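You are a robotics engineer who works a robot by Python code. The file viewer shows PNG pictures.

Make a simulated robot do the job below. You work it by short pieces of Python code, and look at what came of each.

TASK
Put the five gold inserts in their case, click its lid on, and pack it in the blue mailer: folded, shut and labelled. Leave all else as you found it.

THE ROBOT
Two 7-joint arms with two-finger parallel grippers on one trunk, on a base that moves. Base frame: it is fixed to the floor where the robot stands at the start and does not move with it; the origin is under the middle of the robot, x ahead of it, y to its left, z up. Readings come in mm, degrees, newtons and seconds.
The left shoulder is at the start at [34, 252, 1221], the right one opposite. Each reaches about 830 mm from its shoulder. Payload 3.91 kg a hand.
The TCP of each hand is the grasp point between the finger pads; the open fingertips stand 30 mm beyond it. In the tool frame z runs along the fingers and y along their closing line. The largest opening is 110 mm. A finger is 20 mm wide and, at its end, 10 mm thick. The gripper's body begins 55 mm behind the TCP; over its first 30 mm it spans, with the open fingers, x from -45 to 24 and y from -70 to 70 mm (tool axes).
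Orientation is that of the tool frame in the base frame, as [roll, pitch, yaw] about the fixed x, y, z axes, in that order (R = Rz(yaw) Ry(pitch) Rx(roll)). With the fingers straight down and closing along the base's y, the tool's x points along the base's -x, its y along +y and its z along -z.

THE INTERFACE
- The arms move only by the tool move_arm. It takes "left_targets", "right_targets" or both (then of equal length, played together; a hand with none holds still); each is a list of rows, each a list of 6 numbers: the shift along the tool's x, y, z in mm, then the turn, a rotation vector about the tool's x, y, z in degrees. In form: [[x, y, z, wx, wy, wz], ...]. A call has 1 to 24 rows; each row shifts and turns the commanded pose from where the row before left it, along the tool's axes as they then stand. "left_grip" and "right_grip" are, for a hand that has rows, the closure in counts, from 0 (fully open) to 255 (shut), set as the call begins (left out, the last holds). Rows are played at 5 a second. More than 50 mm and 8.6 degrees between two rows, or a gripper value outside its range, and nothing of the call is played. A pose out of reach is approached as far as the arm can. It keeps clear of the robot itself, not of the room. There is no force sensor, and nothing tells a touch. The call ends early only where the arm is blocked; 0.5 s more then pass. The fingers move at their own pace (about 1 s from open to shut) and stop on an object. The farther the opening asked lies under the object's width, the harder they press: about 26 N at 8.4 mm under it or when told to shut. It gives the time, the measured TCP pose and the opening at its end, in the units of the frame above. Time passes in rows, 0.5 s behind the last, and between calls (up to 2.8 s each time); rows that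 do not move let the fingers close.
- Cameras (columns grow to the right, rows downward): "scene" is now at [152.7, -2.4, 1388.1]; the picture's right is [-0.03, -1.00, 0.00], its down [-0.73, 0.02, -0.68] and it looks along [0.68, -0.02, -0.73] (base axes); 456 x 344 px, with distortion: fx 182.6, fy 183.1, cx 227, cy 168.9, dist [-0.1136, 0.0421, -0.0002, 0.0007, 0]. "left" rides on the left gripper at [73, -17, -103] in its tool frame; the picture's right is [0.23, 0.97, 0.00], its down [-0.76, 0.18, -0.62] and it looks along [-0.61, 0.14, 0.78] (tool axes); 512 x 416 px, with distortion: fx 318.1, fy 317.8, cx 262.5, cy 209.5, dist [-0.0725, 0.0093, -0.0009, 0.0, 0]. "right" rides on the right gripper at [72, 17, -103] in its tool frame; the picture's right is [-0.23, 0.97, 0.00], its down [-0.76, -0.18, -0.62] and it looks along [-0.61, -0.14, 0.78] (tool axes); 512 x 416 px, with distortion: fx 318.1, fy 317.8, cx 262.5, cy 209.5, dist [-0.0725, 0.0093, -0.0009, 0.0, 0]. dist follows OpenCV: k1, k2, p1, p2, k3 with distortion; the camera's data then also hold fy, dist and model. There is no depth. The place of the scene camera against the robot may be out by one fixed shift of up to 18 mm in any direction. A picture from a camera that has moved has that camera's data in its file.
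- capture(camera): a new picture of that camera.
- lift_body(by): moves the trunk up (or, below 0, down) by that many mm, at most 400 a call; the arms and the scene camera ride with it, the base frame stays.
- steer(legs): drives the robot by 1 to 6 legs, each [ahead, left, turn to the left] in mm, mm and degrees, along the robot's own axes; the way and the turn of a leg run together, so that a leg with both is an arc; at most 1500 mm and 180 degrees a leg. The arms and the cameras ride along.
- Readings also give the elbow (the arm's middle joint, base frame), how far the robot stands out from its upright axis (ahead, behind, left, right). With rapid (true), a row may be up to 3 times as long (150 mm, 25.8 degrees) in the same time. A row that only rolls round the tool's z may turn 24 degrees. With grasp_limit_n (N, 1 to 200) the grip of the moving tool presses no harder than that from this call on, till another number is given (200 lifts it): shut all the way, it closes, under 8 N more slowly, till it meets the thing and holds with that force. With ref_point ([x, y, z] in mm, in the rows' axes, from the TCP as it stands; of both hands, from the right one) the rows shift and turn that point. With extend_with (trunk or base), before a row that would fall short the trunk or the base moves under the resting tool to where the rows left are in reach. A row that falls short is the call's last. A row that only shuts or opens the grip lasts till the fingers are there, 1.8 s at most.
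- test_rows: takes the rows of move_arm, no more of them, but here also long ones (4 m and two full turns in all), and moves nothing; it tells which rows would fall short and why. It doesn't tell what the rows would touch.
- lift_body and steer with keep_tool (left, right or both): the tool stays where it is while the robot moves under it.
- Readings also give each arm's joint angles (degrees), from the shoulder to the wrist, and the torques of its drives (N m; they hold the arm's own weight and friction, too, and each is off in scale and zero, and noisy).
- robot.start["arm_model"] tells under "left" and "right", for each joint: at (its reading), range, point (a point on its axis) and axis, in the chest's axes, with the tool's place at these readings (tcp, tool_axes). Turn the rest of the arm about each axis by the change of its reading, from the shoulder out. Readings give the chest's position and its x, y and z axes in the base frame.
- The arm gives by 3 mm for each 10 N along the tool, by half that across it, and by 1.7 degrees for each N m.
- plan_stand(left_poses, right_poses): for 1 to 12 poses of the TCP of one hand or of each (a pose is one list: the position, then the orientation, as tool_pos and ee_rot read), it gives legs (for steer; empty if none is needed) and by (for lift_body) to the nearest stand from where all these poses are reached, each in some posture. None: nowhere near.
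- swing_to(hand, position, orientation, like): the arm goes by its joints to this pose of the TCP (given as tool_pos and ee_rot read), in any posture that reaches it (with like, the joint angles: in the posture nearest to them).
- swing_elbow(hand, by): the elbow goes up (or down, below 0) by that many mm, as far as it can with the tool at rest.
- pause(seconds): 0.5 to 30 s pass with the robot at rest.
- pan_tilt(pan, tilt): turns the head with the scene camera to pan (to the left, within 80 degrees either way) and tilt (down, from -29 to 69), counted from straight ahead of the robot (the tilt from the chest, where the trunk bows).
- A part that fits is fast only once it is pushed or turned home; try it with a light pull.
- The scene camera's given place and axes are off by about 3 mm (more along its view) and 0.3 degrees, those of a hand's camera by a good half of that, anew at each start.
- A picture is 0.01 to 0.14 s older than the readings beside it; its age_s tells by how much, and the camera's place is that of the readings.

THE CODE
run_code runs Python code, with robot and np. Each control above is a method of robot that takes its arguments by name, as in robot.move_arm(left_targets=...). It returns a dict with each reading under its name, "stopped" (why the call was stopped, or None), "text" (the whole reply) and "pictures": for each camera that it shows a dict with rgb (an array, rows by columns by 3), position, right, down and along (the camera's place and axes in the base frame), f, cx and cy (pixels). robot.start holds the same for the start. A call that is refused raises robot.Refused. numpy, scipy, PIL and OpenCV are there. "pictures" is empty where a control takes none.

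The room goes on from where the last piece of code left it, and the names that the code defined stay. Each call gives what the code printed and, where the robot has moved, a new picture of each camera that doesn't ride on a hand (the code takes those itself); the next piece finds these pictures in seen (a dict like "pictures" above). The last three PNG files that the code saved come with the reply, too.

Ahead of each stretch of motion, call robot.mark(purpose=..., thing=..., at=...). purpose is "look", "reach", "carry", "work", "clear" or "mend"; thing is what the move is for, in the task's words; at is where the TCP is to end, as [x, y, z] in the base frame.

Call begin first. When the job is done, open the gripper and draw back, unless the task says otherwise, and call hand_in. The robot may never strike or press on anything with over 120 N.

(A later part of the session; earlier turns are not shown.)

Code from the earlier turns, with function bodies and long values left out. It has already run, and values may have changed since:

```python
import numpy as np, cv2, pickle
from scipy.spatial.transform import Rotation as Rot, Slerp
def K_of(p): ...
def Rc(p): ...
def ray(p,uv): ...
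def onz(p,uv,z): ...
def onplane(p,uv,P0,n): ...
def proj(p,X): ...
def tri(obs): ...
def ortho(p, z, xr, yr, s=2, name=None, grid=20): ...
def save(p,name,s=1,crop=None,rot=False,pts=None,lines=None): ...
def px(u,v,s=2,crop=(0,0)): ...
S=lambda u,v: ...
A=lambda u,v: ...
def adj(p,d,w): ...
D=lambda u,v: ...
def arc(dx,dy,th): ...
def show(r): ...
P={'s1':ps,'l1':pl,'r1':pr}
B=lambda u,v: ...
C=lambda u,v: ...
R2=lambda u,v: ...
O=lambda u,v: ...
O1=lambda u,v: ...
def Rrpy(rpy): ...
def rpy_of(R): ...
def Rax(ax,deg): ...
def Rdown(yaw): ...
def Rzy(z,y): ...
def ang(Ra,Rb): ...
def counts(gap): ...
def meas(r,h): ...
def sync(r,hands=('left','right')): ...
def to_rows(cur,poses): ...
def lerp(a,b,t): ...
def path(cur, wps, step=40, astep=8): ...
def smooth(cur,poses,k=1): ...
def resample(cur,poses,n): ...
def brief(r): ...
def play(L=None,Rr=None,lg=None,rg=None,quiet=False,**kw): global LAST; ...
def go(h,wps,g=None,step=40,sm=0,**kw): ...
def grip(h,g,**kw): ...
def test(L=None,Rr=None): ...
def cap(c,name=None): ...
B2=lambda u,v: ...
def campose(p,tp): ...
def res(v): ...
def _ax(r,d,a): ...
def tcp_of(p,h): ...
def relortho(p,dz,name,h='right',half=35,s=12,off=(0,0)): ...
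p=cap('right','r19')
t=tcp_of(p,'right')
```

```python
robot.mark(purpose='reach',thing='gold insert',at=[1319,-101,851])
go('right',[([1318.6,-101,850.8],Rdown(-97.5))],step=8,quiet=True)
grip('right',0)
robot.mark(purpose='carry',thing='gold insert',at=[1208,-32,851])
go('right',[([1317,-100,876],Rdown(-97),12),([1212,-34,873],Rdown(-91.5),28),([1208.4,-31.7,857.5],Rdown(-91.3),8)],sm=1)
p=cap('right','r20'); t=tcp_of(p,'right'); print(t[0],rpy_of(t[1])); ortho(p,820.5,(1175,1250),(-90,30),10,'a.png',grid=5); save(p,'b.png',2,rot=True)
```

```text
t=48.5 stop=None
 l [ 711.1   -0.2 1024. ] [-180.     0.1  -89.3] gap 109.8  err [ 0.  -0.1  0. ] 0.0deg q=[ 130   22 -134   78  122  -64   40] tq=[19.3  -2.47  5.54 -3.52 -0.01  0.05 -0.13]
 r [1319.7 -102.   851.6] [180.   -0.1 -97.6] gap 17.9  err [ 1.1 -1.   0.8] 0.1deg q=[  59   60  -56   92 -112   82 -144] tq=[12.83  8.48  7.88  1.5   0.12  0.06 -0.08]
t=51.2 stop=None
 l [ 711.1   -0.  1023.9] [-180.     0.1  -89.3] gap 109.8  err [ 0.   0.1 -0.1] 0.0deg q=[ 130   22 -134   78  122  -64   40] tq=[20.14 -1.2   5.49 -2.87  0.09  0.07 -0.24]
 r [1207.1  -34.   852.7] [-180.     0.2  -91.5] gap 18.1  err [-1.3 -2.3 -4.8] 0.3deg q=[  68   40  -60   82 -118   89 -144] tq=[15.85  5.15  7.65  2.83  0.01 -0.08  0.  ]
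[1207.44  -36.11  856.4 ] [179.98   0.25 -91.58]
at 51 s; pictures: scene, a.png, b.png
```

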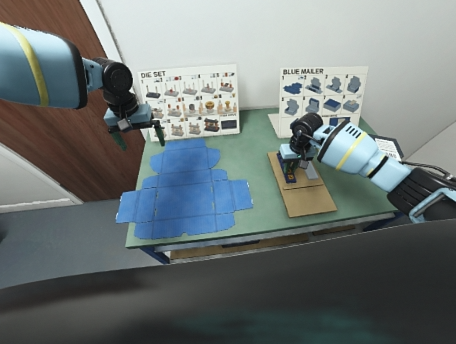

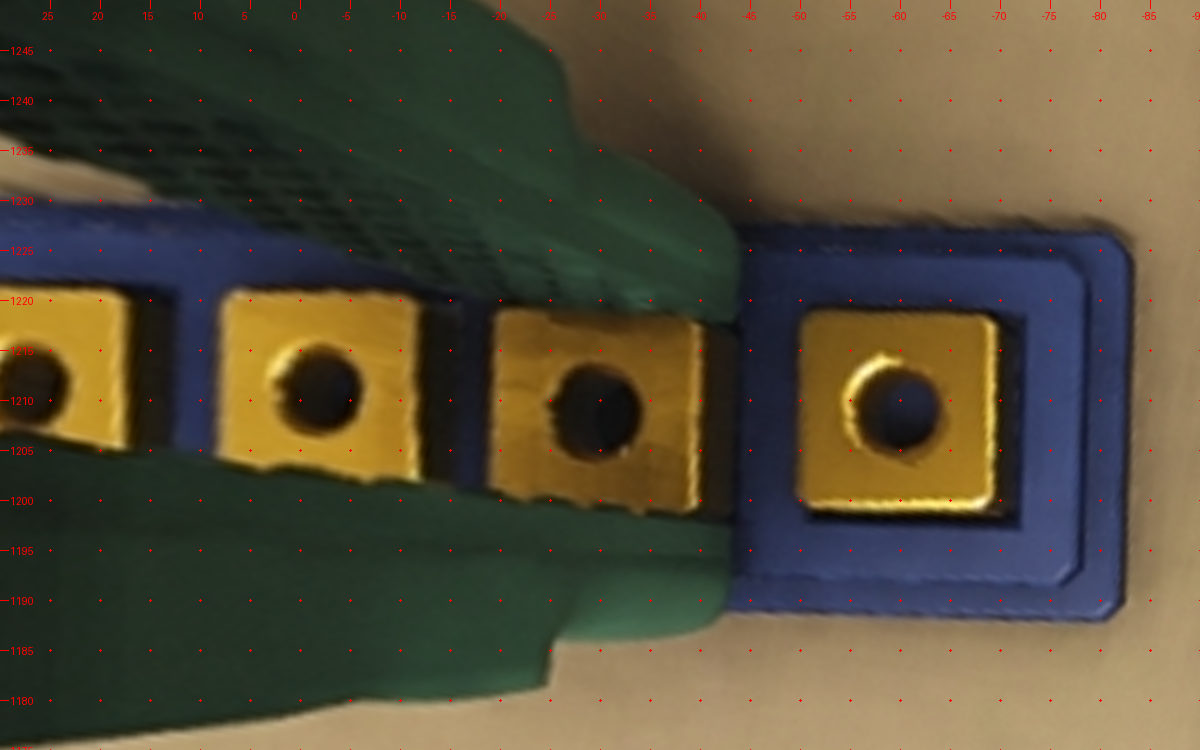

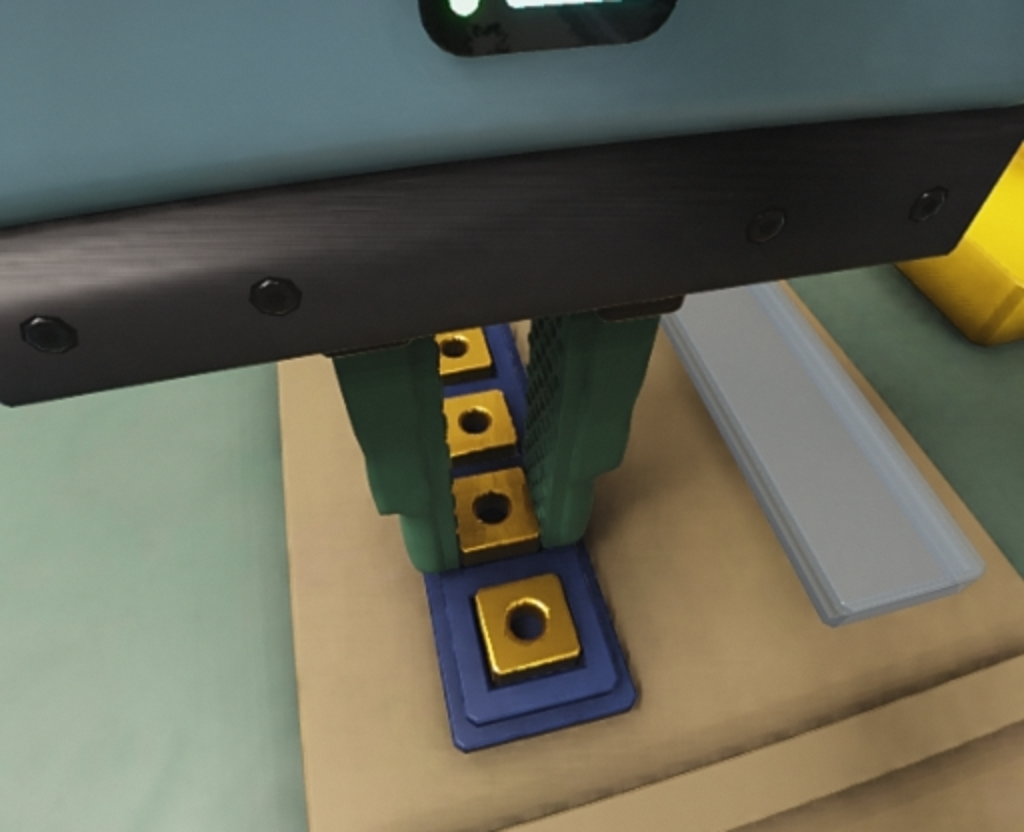

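```python
go('right',[([1209.0,-30.2,857],Rdown(-91.2)),([1209.0,-30.2,853.6],Rdown(-91.2))],step=4)
p=cap('right','r21'); t=tcp_of(p,'right'); print(t[0],rpy_of(t[1])); ortho(p,t[0][2]-31,(1175,1250),(-90,30),10,'a.png',grid=5)
ortho(p,826,(1180,1340),(-100,90),6,'b.png',grid=10)
ortho(P['r10'],826,(1180,1340),(-100,90),6,'c.png',grid=10)
```

```text
t=51.8 stop=None
 l [ 711.1   -0.1 1023.9] [-180.     0.1  -89.3] gap 109.8  err [ 0.   0.  -0.1] 0.0deg q=[ 130   22 -134   78  122  -64   40] tq=[20.28 -2.02  5.27 -2.74 -0.08  0.01 -0.14]
 r [1208.6  -31.7  852. ] [-180.     0.2  -91.5] gap 18.1  err [-0.4 -1.5 -1.6] 0.4deg q=[  68   40  -60   81 -118   88 -145] tq=[16.21  4.54  7.5   2.62 -0.02  0.    0.02]
[1208.28  -32.    853.09] [-179.99    0.31  -91.56]
at 52 s; pictures: scene, a.png, b.png, c.png
```

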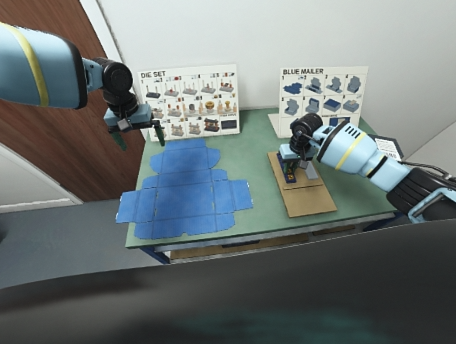

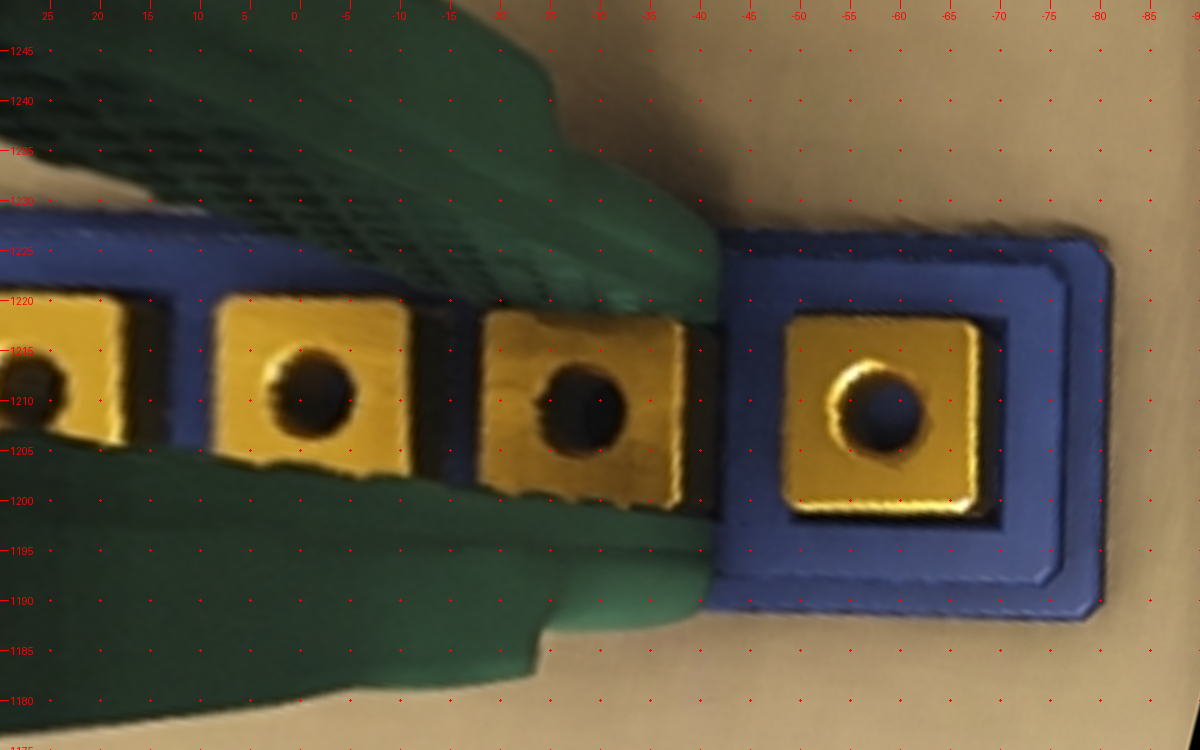

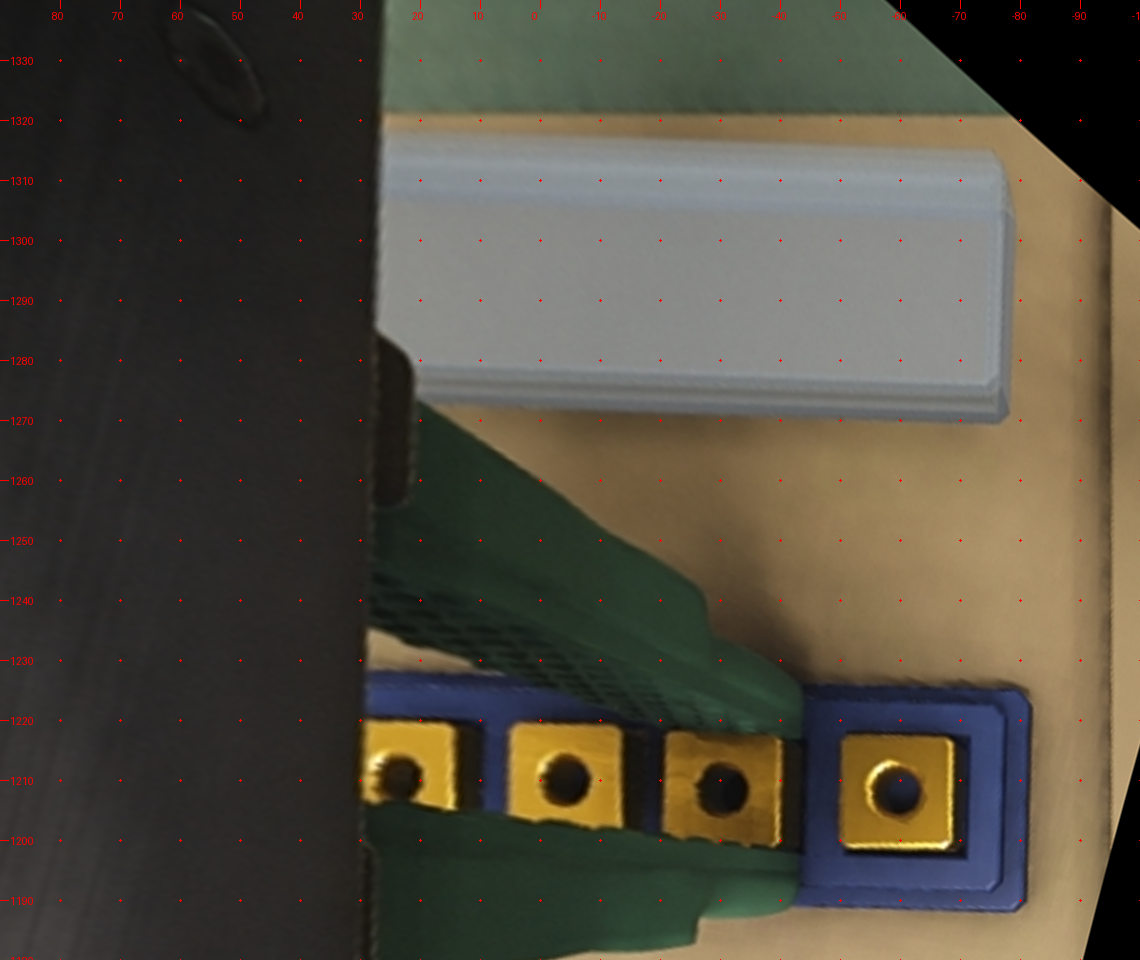

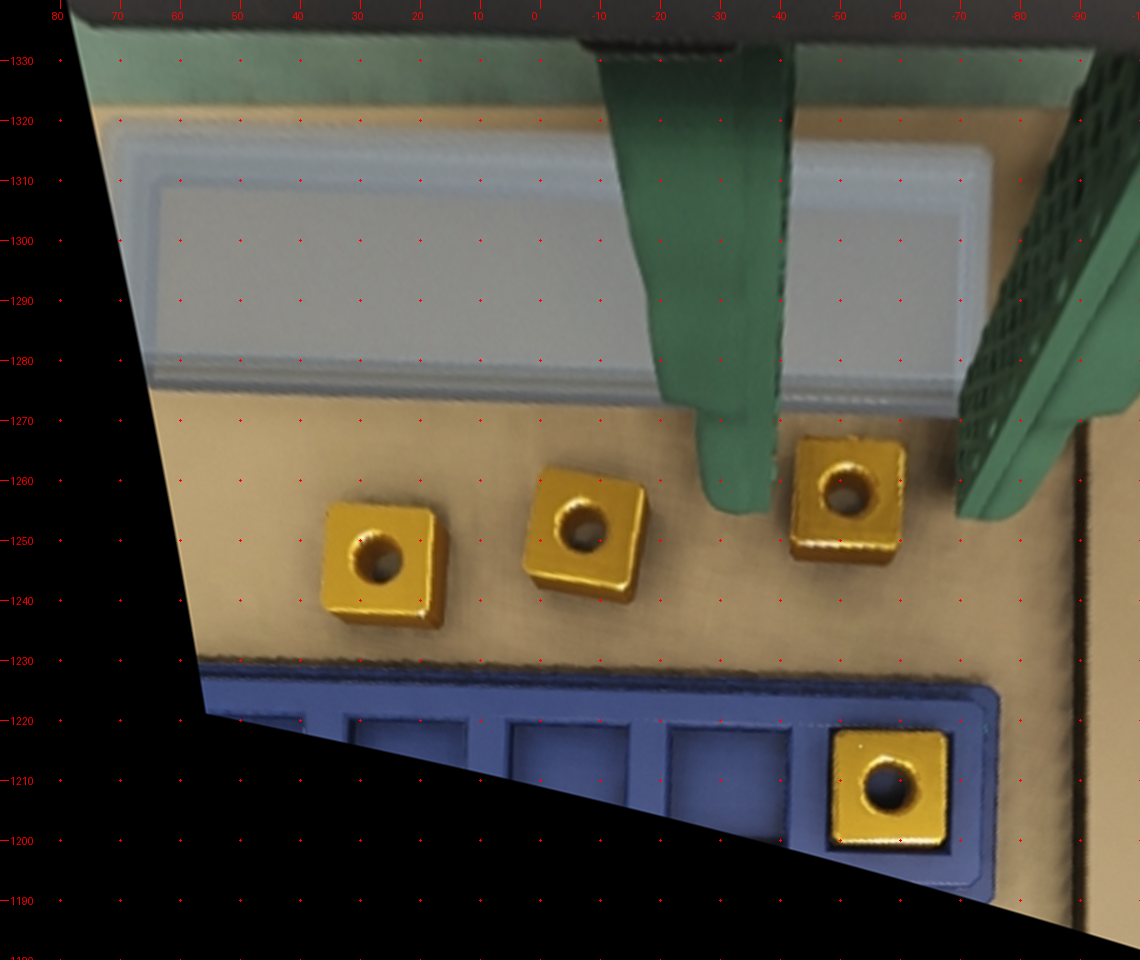

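```python
robot.mark(purpose='clear',thing='gold insert',at=[1209,-32,860])
grip('right',27,quiet=True)
go('right',[([1210,-30,864],Rdown(-91.2))],step=11,quiet=True)
robot.mark(purpose='reach',thing='lid of the case',at=[1297,-18,866])
go('right',[([1225,-28,874],Rdown(-91.2),20),([1293,-18,874],Rdown(-91.5),25),([1297.5,-17,866],Rdown(-91.5),8)],sm=1,g=54)
p=cap('right','r22'); t=tcp_of(p,'right'); print(t[0],rpy_of(t[1])); ortho(p,825,(1180,1340),(-100,60),7,'a.png',grid=10); save(p,'b.png',2,rot=True)
```

```text
t=54.8 stop=None
 l [ 711.1   -0.1 1024. ] [-180.     0.1  -89.3] gap 109.8  err [0. 0. 0.] 0.0deg q=[ 130   22 -134   78  122  -64   40] tq=[20.92 -2.29  5.4  -3.72 -0.02  0.04 -0.1 ]
 r [1299.3  -18.3  865.7] [179.9  -0.1 -91.2] gap 53.9  err [ 1.8 -1.3 -0.3] 0.3deg q=[  70   46  -58   73 -114   87 -158] tq=[15.73  6.15  7.37  2.07 -0.02 -0.04 -0.04]
[1297.84  -18.98  867.36] [179.95  -0.02 -91.23]
at 55 s; pictures: scene, a.png, b.png
```

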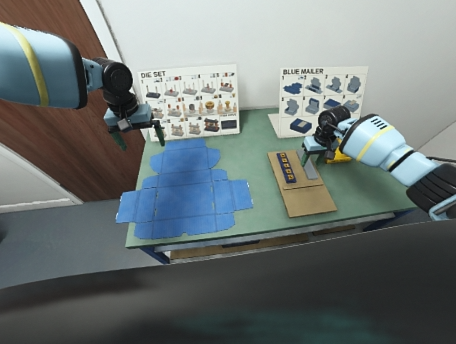

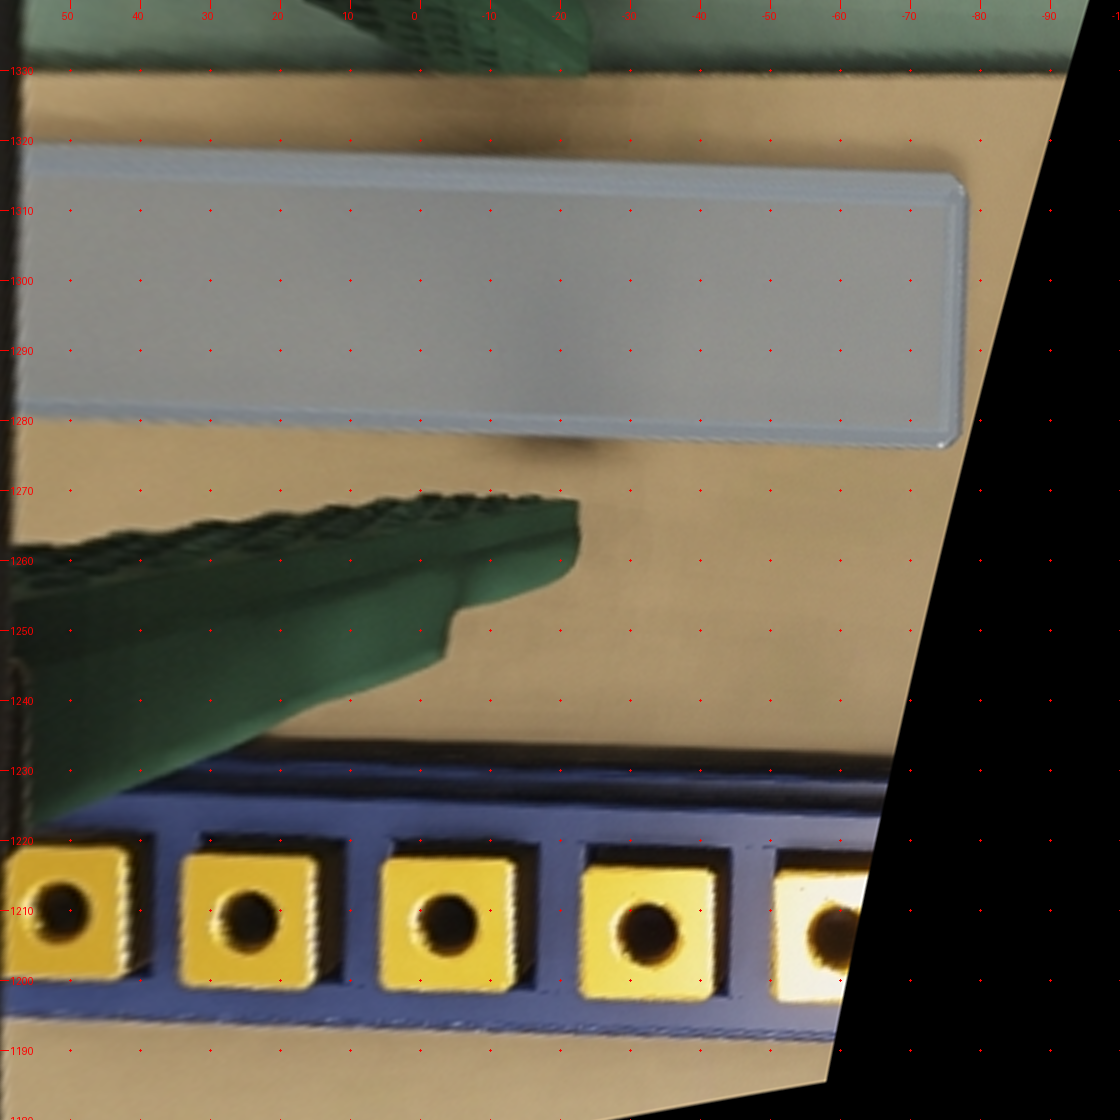

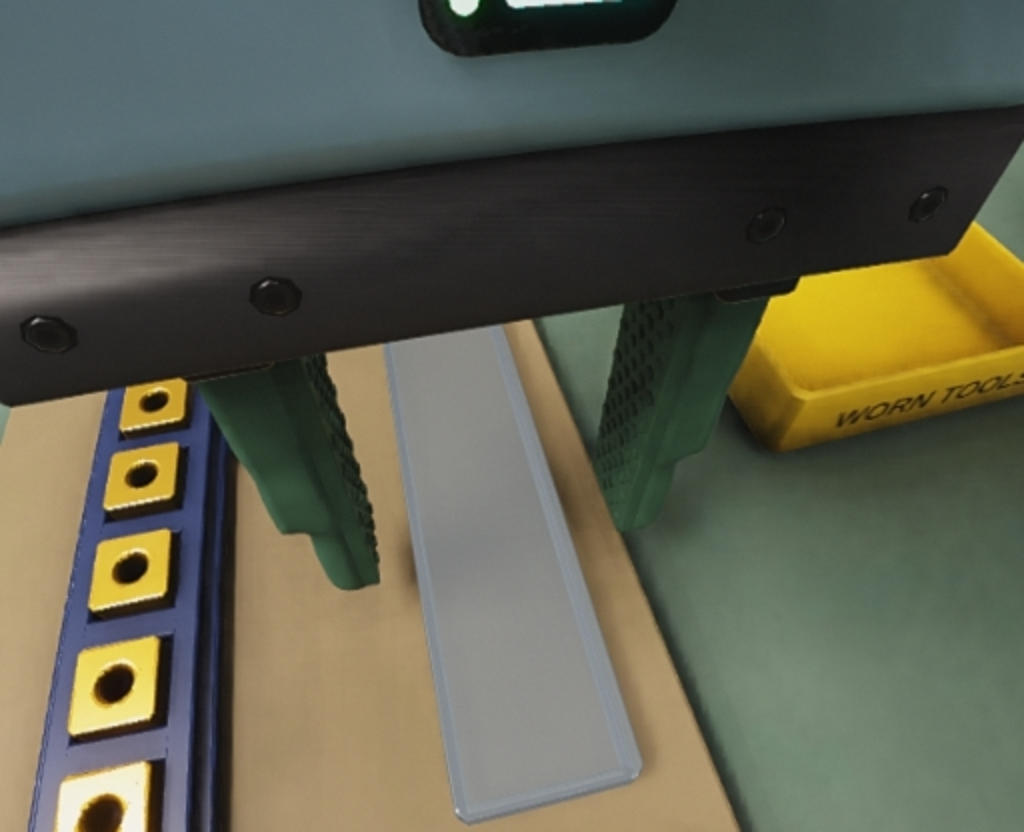

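```python
robot.mark(purpose='reach',thing='lid of the case',at=[1298,-19,846])
go('right',[([1297.4,-18.5,846],Rdown(-92.1))],step=10,quiet=True)
grip('right',0)
p=cap('right','r23'); t=tcp_of(p,'right'); print(t[0],rpy_of(t[1])); ortho(p,t[0][2]-21,(1260,1340),(-100,50),7,'c.png',grid=5)
robot.mark(purpose='carry',thing='lid of the case',at=[1209,-20,850])
go('right',[([1296,-18.5,872],Rdown(-92),13),([1212,-18.5,873],Rdown(-91.6),22),([1209.3,-18.5,862],Rdown(-91.5),6)],sm=1)
p=cap('right','r24'); t=tcp_of(p,'right'); print(t[0],rpy_of(t[1])); ortho(p,820.5,(1170,1250),(-100,60),7,'a.png',grid=5); save(p,'b.png',2,rot=True)
```

```text
t=56.8 stop=None
 l [ 711.1   -0.1 1023.9] [-180.     0.1  -89.3] gap 109.8  err [ 0.   0.  -0.1] 0.0deg q=[ 130   22 -134   78  122  -64   40] tq=[20.13 -1.94  5.29 -2.64 -0.09 -0.02 -0.11]
 r [1297.6  -19.2  843.8] [-180.    -0.3  -92.3] gap 39.4  err [ 0.2 -0.7 -2.2] 0.4deg q=[  68   45  -59   71 -115   84 -157] tq=[16.09  6.43  7.31  2.22  0.08 -0.01 -0.05]
[1297.47  -20.31  845.53] [-179.93   -0.07  -92.28]
t=59.0 stop=None
 l [ 711.1   -0.1 1023.9] [-180.     0.1  -89.3] gap 109.8  err [ 0.   0.  -0.1] 0.0deg q=[ 130   22 -134   79  122  -64   40] tq=[20.36 -2.2   5.3  -3.9  -0.12  0.1  -0.14]
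 r [1210.   -18.4  860.8] [179.9  -0.1 -91.8] gap 39.4  err [ 0.7  0.1 -1.2] 0.3deg q=[  70   39  -59   78 -118   89 -146] tq=[17.16  4.87  7.6   2.93  0.16  0.1   0.02]
[1208.01  -19.56  861.9 ] [179.96  -0.07 -91.84]
at 59 s; pictures: scene, c.png, a.png, b.png
```

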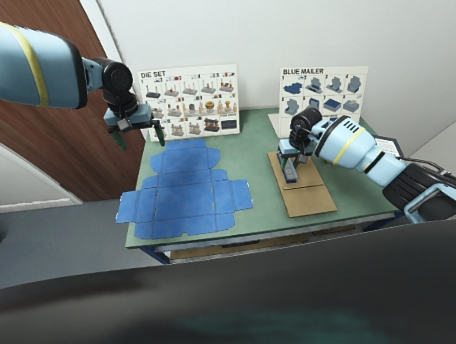

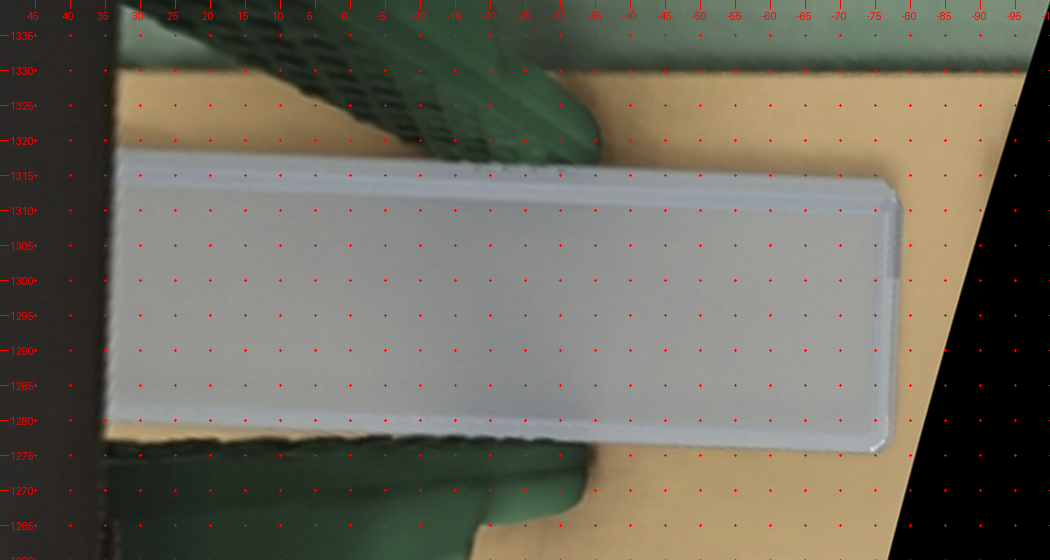

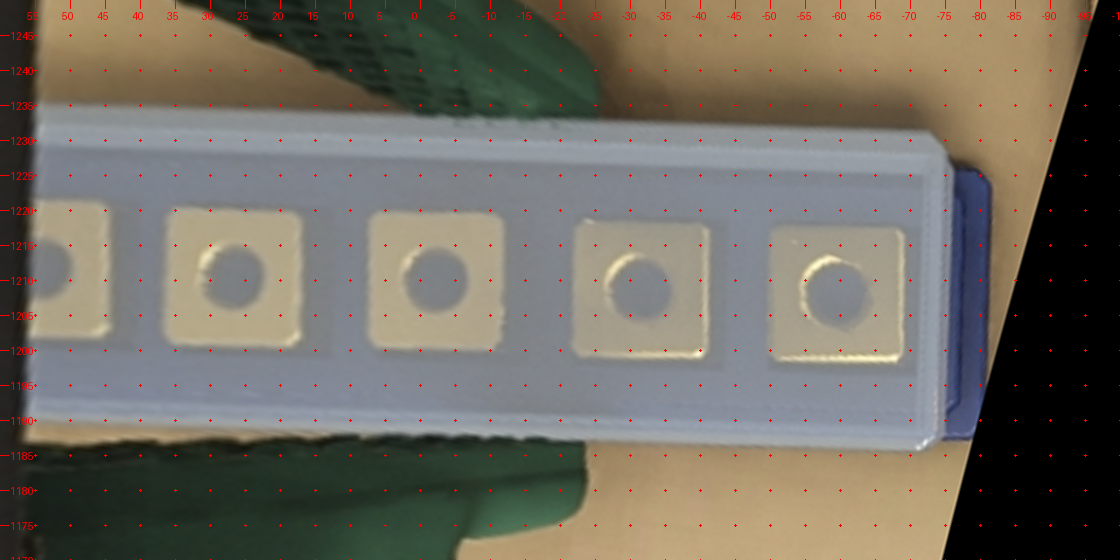

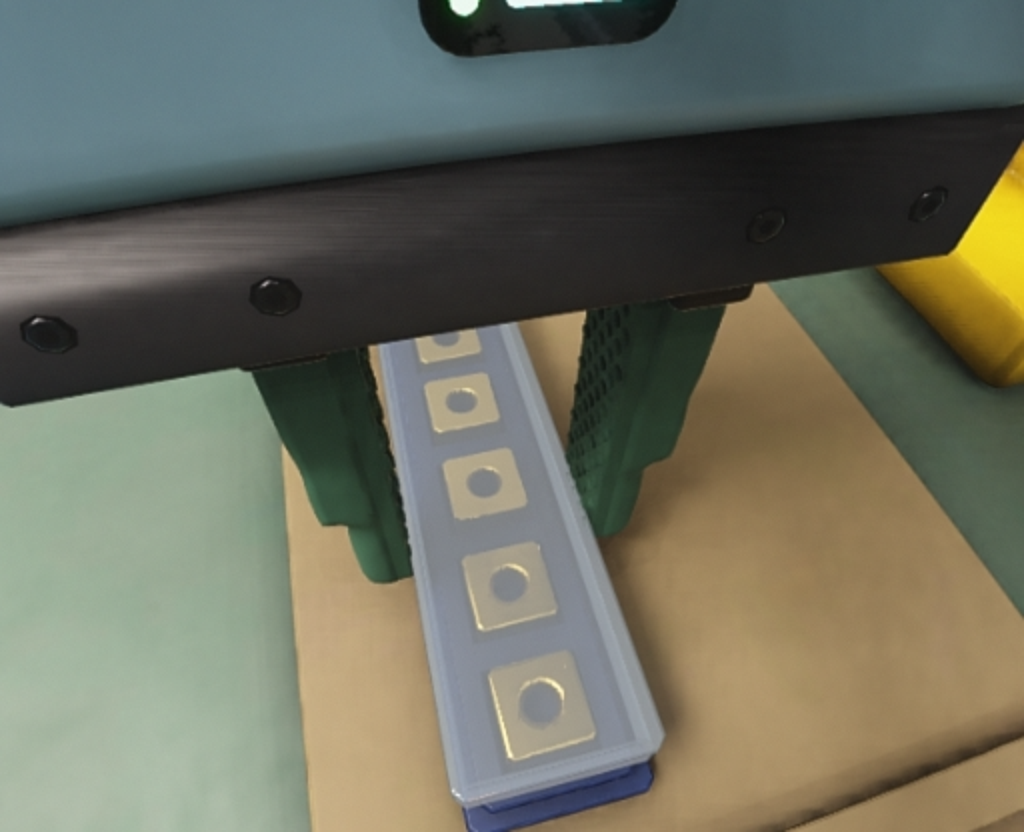

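```python
go('right',[([1209.9,-22.3,859],Rdown(-91.2)),([1209.9,-22.3,854],Rdown(-91.2))],step=5)
p=cap('right','r25'); t=tcp_of(p,'right'); print(t[0],rpy_of(t[1])); ortho(p,t[0][2]-33,(1175,1245),(-95,50),8,'a.png',grid=5); save(p,'b.png',6,(170,0,330,150),rot=True)
```

```text
t=59.8 stop=None
 l [ 711.2   -0.1 1023.9] [-180.     0.1  -89.3] gap 109.8  err [ 0.1  0.  -0.1] 0.0deg q=[ 130   22 -134   79  122  -64   40] tq=[20.43 -2.2   5.74 -3.92 -0.05 -0.1  -0.18]
 r [1209.9  -21.5  853.4] [179.9  -0.1 -91.3] gap 39.4  err [ 0.   0.8 -0.6] 0.2deg q=[  69   39  -60   78 -118   88 -146] tq=[16.73  4.55  7.54  3.06  0.02 -0.03  0.  ]
[1207.91  -24.16  854.57] [179.95  -0.01 -91.2 ]
at 60 s; pictures: scene, a.png, b.png
```

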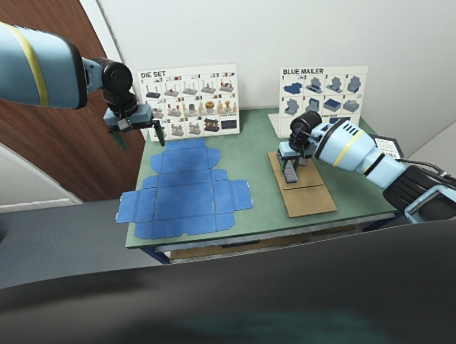

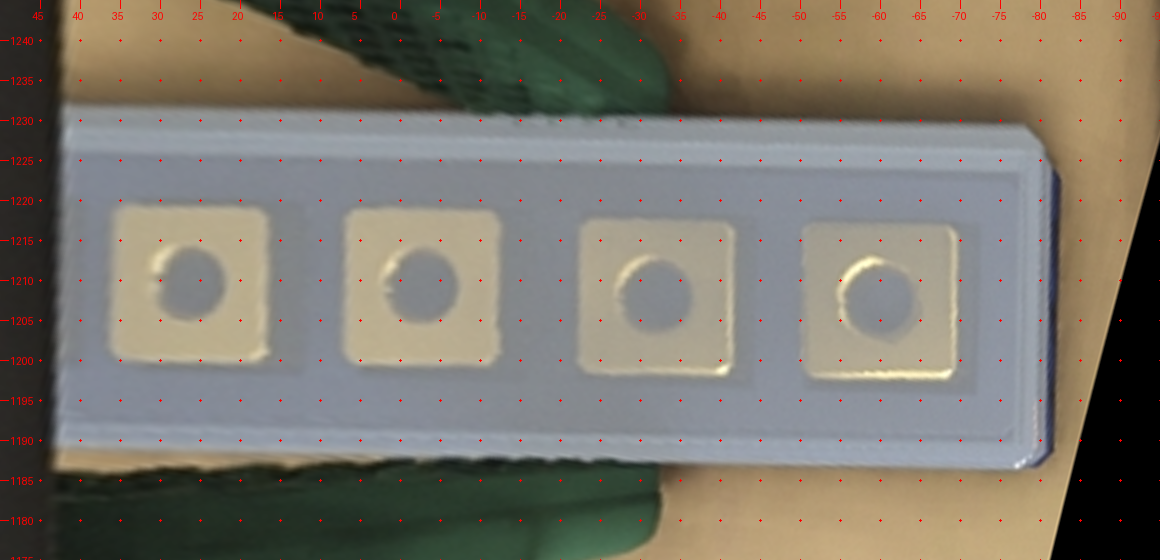

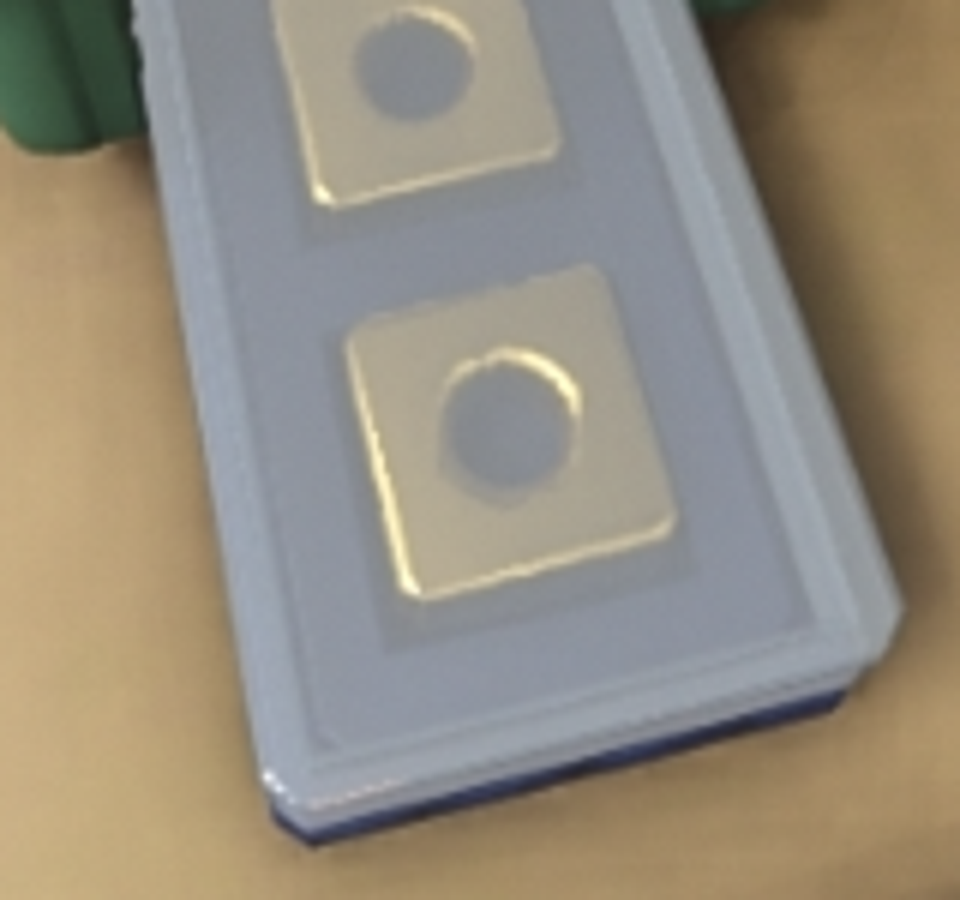

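```python
robot.mark(purpose='work',thing='lid of the case',at=[1210,-22,848])
go('right',[([1210,-22.3,843],Rdown(-91.2))],step=3)
p=cap('right','r26'); t=tcp_of(p,'right'); print(t[0],rpy_of(t[1])); ortho(p,820.5,(1175,1245),(-95,50),8,'a.png',grid=5); save(p,'b.png',3,(150,0,380,270),rot=True)
```

```text
t=60.9 stop=None
 l [ 710.7   -1.5 1022.9] [-180.     0.1  -89.3] gap 109.8  err [-0.4 -1.4 -1.1] 0.0deg q=[ 130   22 -134   78  122  -64   40] tq=[21.21 -2.63  4.73 -3.35  0.03  0.03 -0.1 ]
 r [1209.7  -23.7  848.5] [-179.9    0.1  -91.4] gap 39.4  err [-0.3 -1.4  5.5] 0.2deg q=[  69   39  -60   77 -119   88 -146] tq=[10.21  1.15  3.55  1.17  0.48 -0.84 -0.15]
[1207.36  -23.69  850.63] [-179.99    0.18  -91.47]
at 61 s; pictures: scene, a.png, b.png
```

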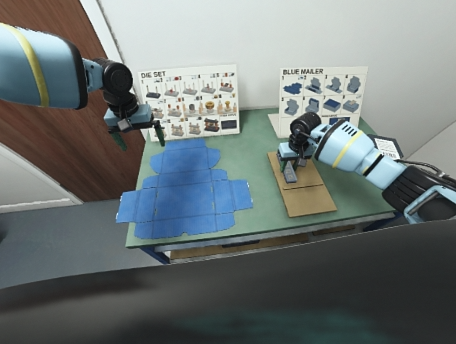

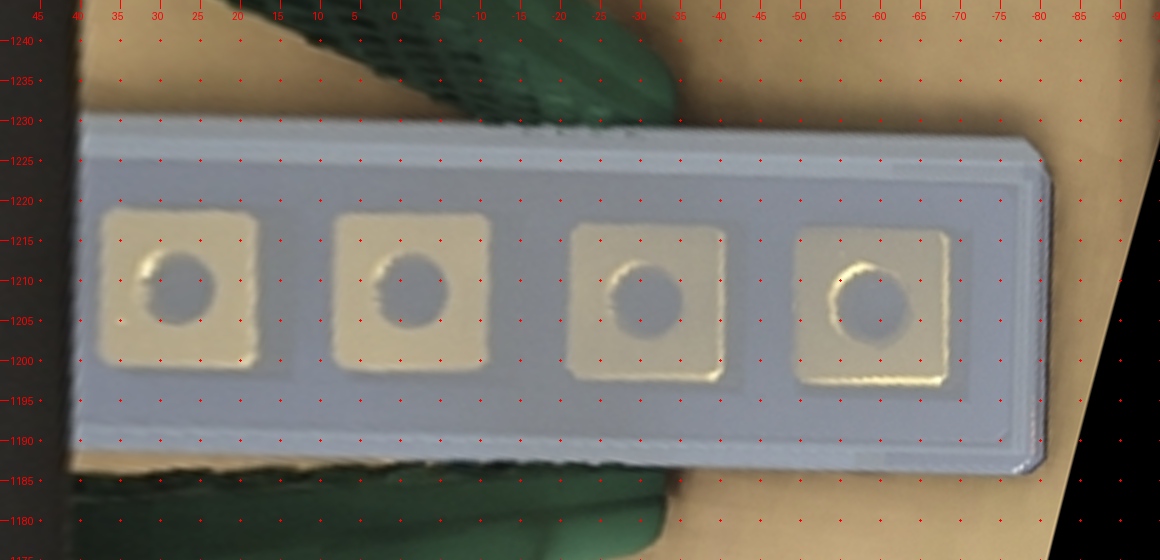

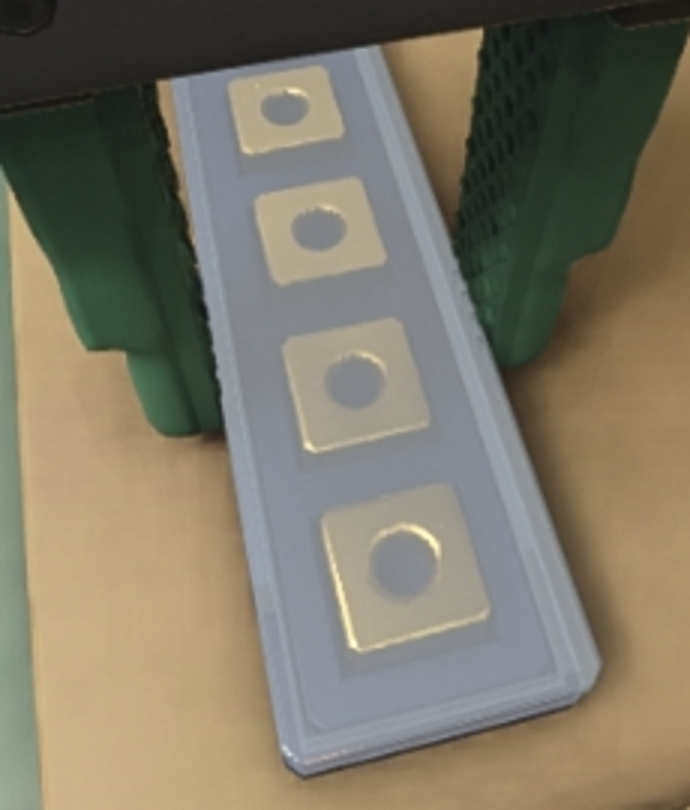

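```python
go('right',[([1210,-22.3,839.5],Rdown(-91.2))],step=2)
go('right',[([1210,-22.3,861],Rdown(-91.2))],step=6)
p=cap('right','r27'); t=tcp_of(p,'right'); print(t[0],rpy_of(t[1])); save(p,'b.png',3,(150,0,380,270),rot=True)
save(cap('scene','s4'),'c.png',10,(255,130,350,215))
```

```text
t=61.4 stop=None
 l [ 710.3   -1.9 1023.3] [-179.9    0.1  -89.3] gap 109.8  err [-0.8 -1.8 -0.7] 0.1deg q=[ 130   22 -134   78  122  -64   40] tq=[18.71 -2.02  5.29 -3.62 -0.04  0.16 -0.24]
 r [1209.7  -23.6  848.5] [180.    0.  -91.3] gap 39.4  err [-0.3 -1.3  9. ] 0.1deg q=[  69   39  -60   77 -118   88 -147] tq=[ 6.23  3.42  2.2  -0.55  0.02 -0.79 -0.17]
t=62.7 stop=None
 l [ 710.7    0.  1024.6] [-180.     0.2  -89.3] gap 109.8  err [-0.4  0.1  0.6] 0.1deg q=[ 131   22 -134   79  122  -64   40] tq=[19.6  -3.38  4.84 -3.37  0.07  0.11 -0.2 ]
 r [1212.1  -24.8  858.6] [179.9  -0.2 -91.4] gap 39.4  err [ 2.1 -2.5 -2.4] 0.3deg q=[  69   40  -60   79 -118   89 -146] tq=[17.93  5.13  8.37  3.21  0.11  0.04 -0.02]
[1210.02  -26.97  860.61] [179.97  -0.14 -91.43]
at 63 s; pictures: scene, b.png, c.png
```

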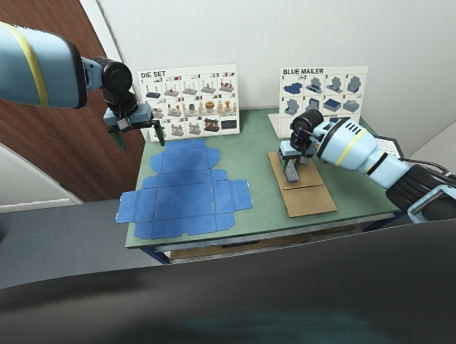

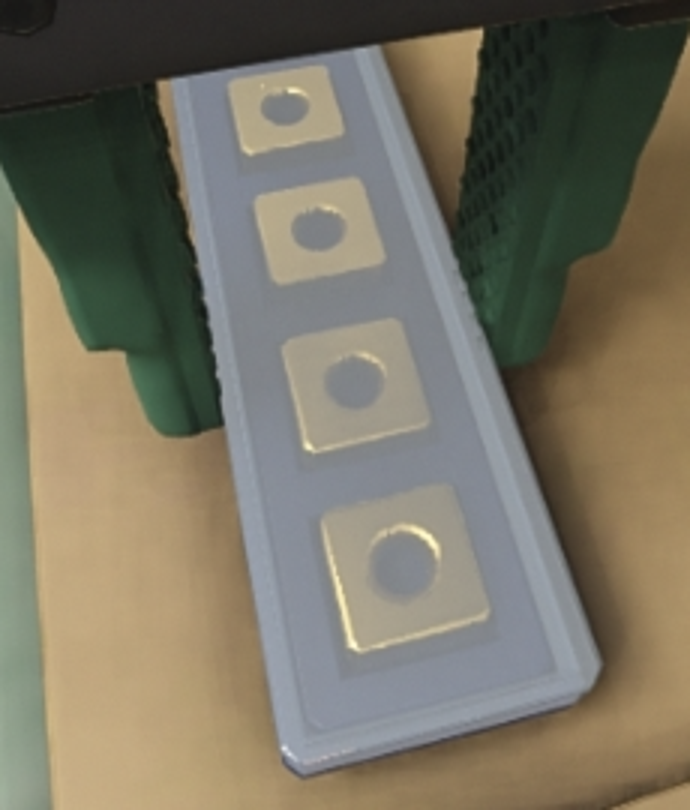

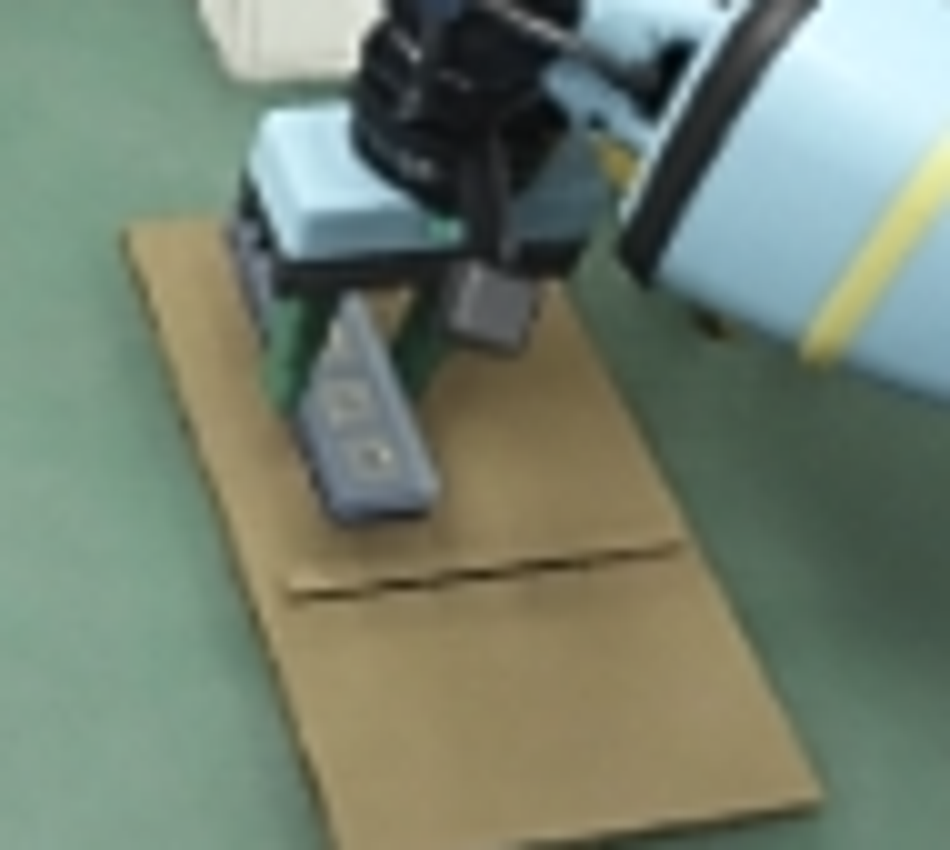

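```python
robot.mark(purpose='carry',thing='closed insert case',at=[1210,-24,849])
go('right',[([1209,-20.5,850.5],Rdown(-91.2))],step=4,quiet=True)
robot.mark(purpose='clear',thing='closed insert case',at=[1209,-22,850])
r=grip('right',62)
p=cap('right','r28'); t=tcp_of(p,'right'); print(t[0]); ortho(p,826,(1170,1250),(-95,50),6,'a.png',grid=10)
src3=r'''
AM=robot.start['arm_model']
def fk(h,q,chest):
    m=AM[h]; R=np.eye(3); t=np.zeros(3); pts=[]; axs=[]
    for i in range(7):
        p0=np.array(m['point'][i]); a=np.array(m['axis'][i]); a=a/np.linalg.norm(a)
        pts.append(R@p0+t); axs.append(R@a)
        th=np.radians(q[i]-m['at'][i]); Kx=np.array([[0,-a[2],a[1]],[a[2],0,-a[0]],[-a[1],a[0],0]])
        Ri=np.eye(3)+np.sin(th)*Kx+(1-np.cos(th))*Kx@Kx
        t=t+R@(p0-Ri@p0); R=R@Ri
    cp,cR=chest
    return cp+cR@(R@np.array(m['tcp'])+t), cR@R@np.array(m['tool_axes']).T, cp+np.array(pts)@cR.T, np.array(axs)@cR.T
def chest_of(r): return np.array(r['chest position']),np.array(r['chest axes']).T
def chest_at(x,y,hd,z=1227,bow=16.2,fw=15):
    Rz=Rax([0,0,1],hd); return np.array([x,y,z])+Rz@[fw,0,0],Rz@Rax([0,1,0],bow)
def ik(h,p,R,chest,q0,w=0.02,it=60):
    q=np.array(q0,float); rg=np.array(AM[h]['range']); q00=q.copy()
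    for k in range(it):
        P_,R_,pts,axs=fk(h,q,chest)
        e=np.r_[np.array(p)-P_,200*Rot.from_matrix(R@R_.T).as_rotvec()]
        J=np.r_[np.cross(axs,P_-pts).T,200*axs.T]*np.pi/180
        Ji=J.T@np.linalg.inv(J@J.T+0.05*np.eye(6))
        u=(q-rg.mean(1))/(np.ptp(rg,axis=1)/2)
        dq=Ji@e+(np.eye(7)-Ji@J)@(-(u**5)*10*(k<it-10))
        dq*=min(1,15/np.abs(dq).max()); q=np.clip(q+dq,rg[:,0]+2,rg[:,1]-2)
    P_,R_,pts,axs=fk(h,q,chest)
    return q,np.linalg.norm(P_-p),ang(R,R_),pts[3]
def tool(tip,z,xh):
    # pose from fingertip point, finger direction z and the side xh on which the camera stands
    z=np.array(z,float); z/=np.linalg.norm(z); x=np.array(xh,float); x=x-z*(x@z); x/=np.linalg.norm(x)
    return np.array(tip,float)-30*z, np.c_[x,np.cross(z,x),z]
def zdir(az,tilt):
    a,t=np.radians(az),np.radians(tilt); return np.array([np.sin(t)*np.cos(a),np.sin(t)*np.sin(a),-np.cos(t)])
'''
open('h3.py','w').write(src3); exec(src3)
for h in('left','right'):
    f=fk(h,r[h+'_joint angles'],chest_of(r)); print(h,f[0],r[h+'_tool_pos'],rpy_of(f[1]),f[2][3],r[h+'_elbow'])
ortho(P['s4'],802,(540,1080),(-300,260),2,'b.png',grid=20)
ortho(P['r1'],802,(900,1100),(-260,-20),4,'c.png',grid=10)
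```

```text
t=64.2 stop=None
 l [ 710.9   -0.7 1023.8] [-180.     0.1  -89.3] gap 109.8  err [-0.2 -0.6 -0.2] 0.0deg q=[ 131   22 -134   79  122  -64   40] tq=[20.49 -2.46  5.39 -2.79 -0.03  0.03 -0.11]
 r [1209.3  -22.2  849.2] [180.   -0.1 -91.4] gap 62.1  err [ 0.3 -1.7 -1.3] 0.2deg q=[  69   39  -60   78 -118   88 -146] tq=[16.01  4.75  7.66  2.48  0.11 -0.02 -0.08]
[1207.61  -23.18  850.74]
left [ 712.1     0.46 1023.77] [710.9, -0.7, 1023.8] [-179.94    0.14  -89.37] [ 551.91 -236.09 1332.04] [552.8, -236.4, 1332.4]
right [1210.11  -22.44  848.66] [1209.3, -22.2, 849.2] [-179.95   -0.08  -91.33] [1351.7  -295.06 1065.16] [1350.6, -294.6, 1063.1]
at 64 s; pictures: scene, a.png, b.png, c.png
```

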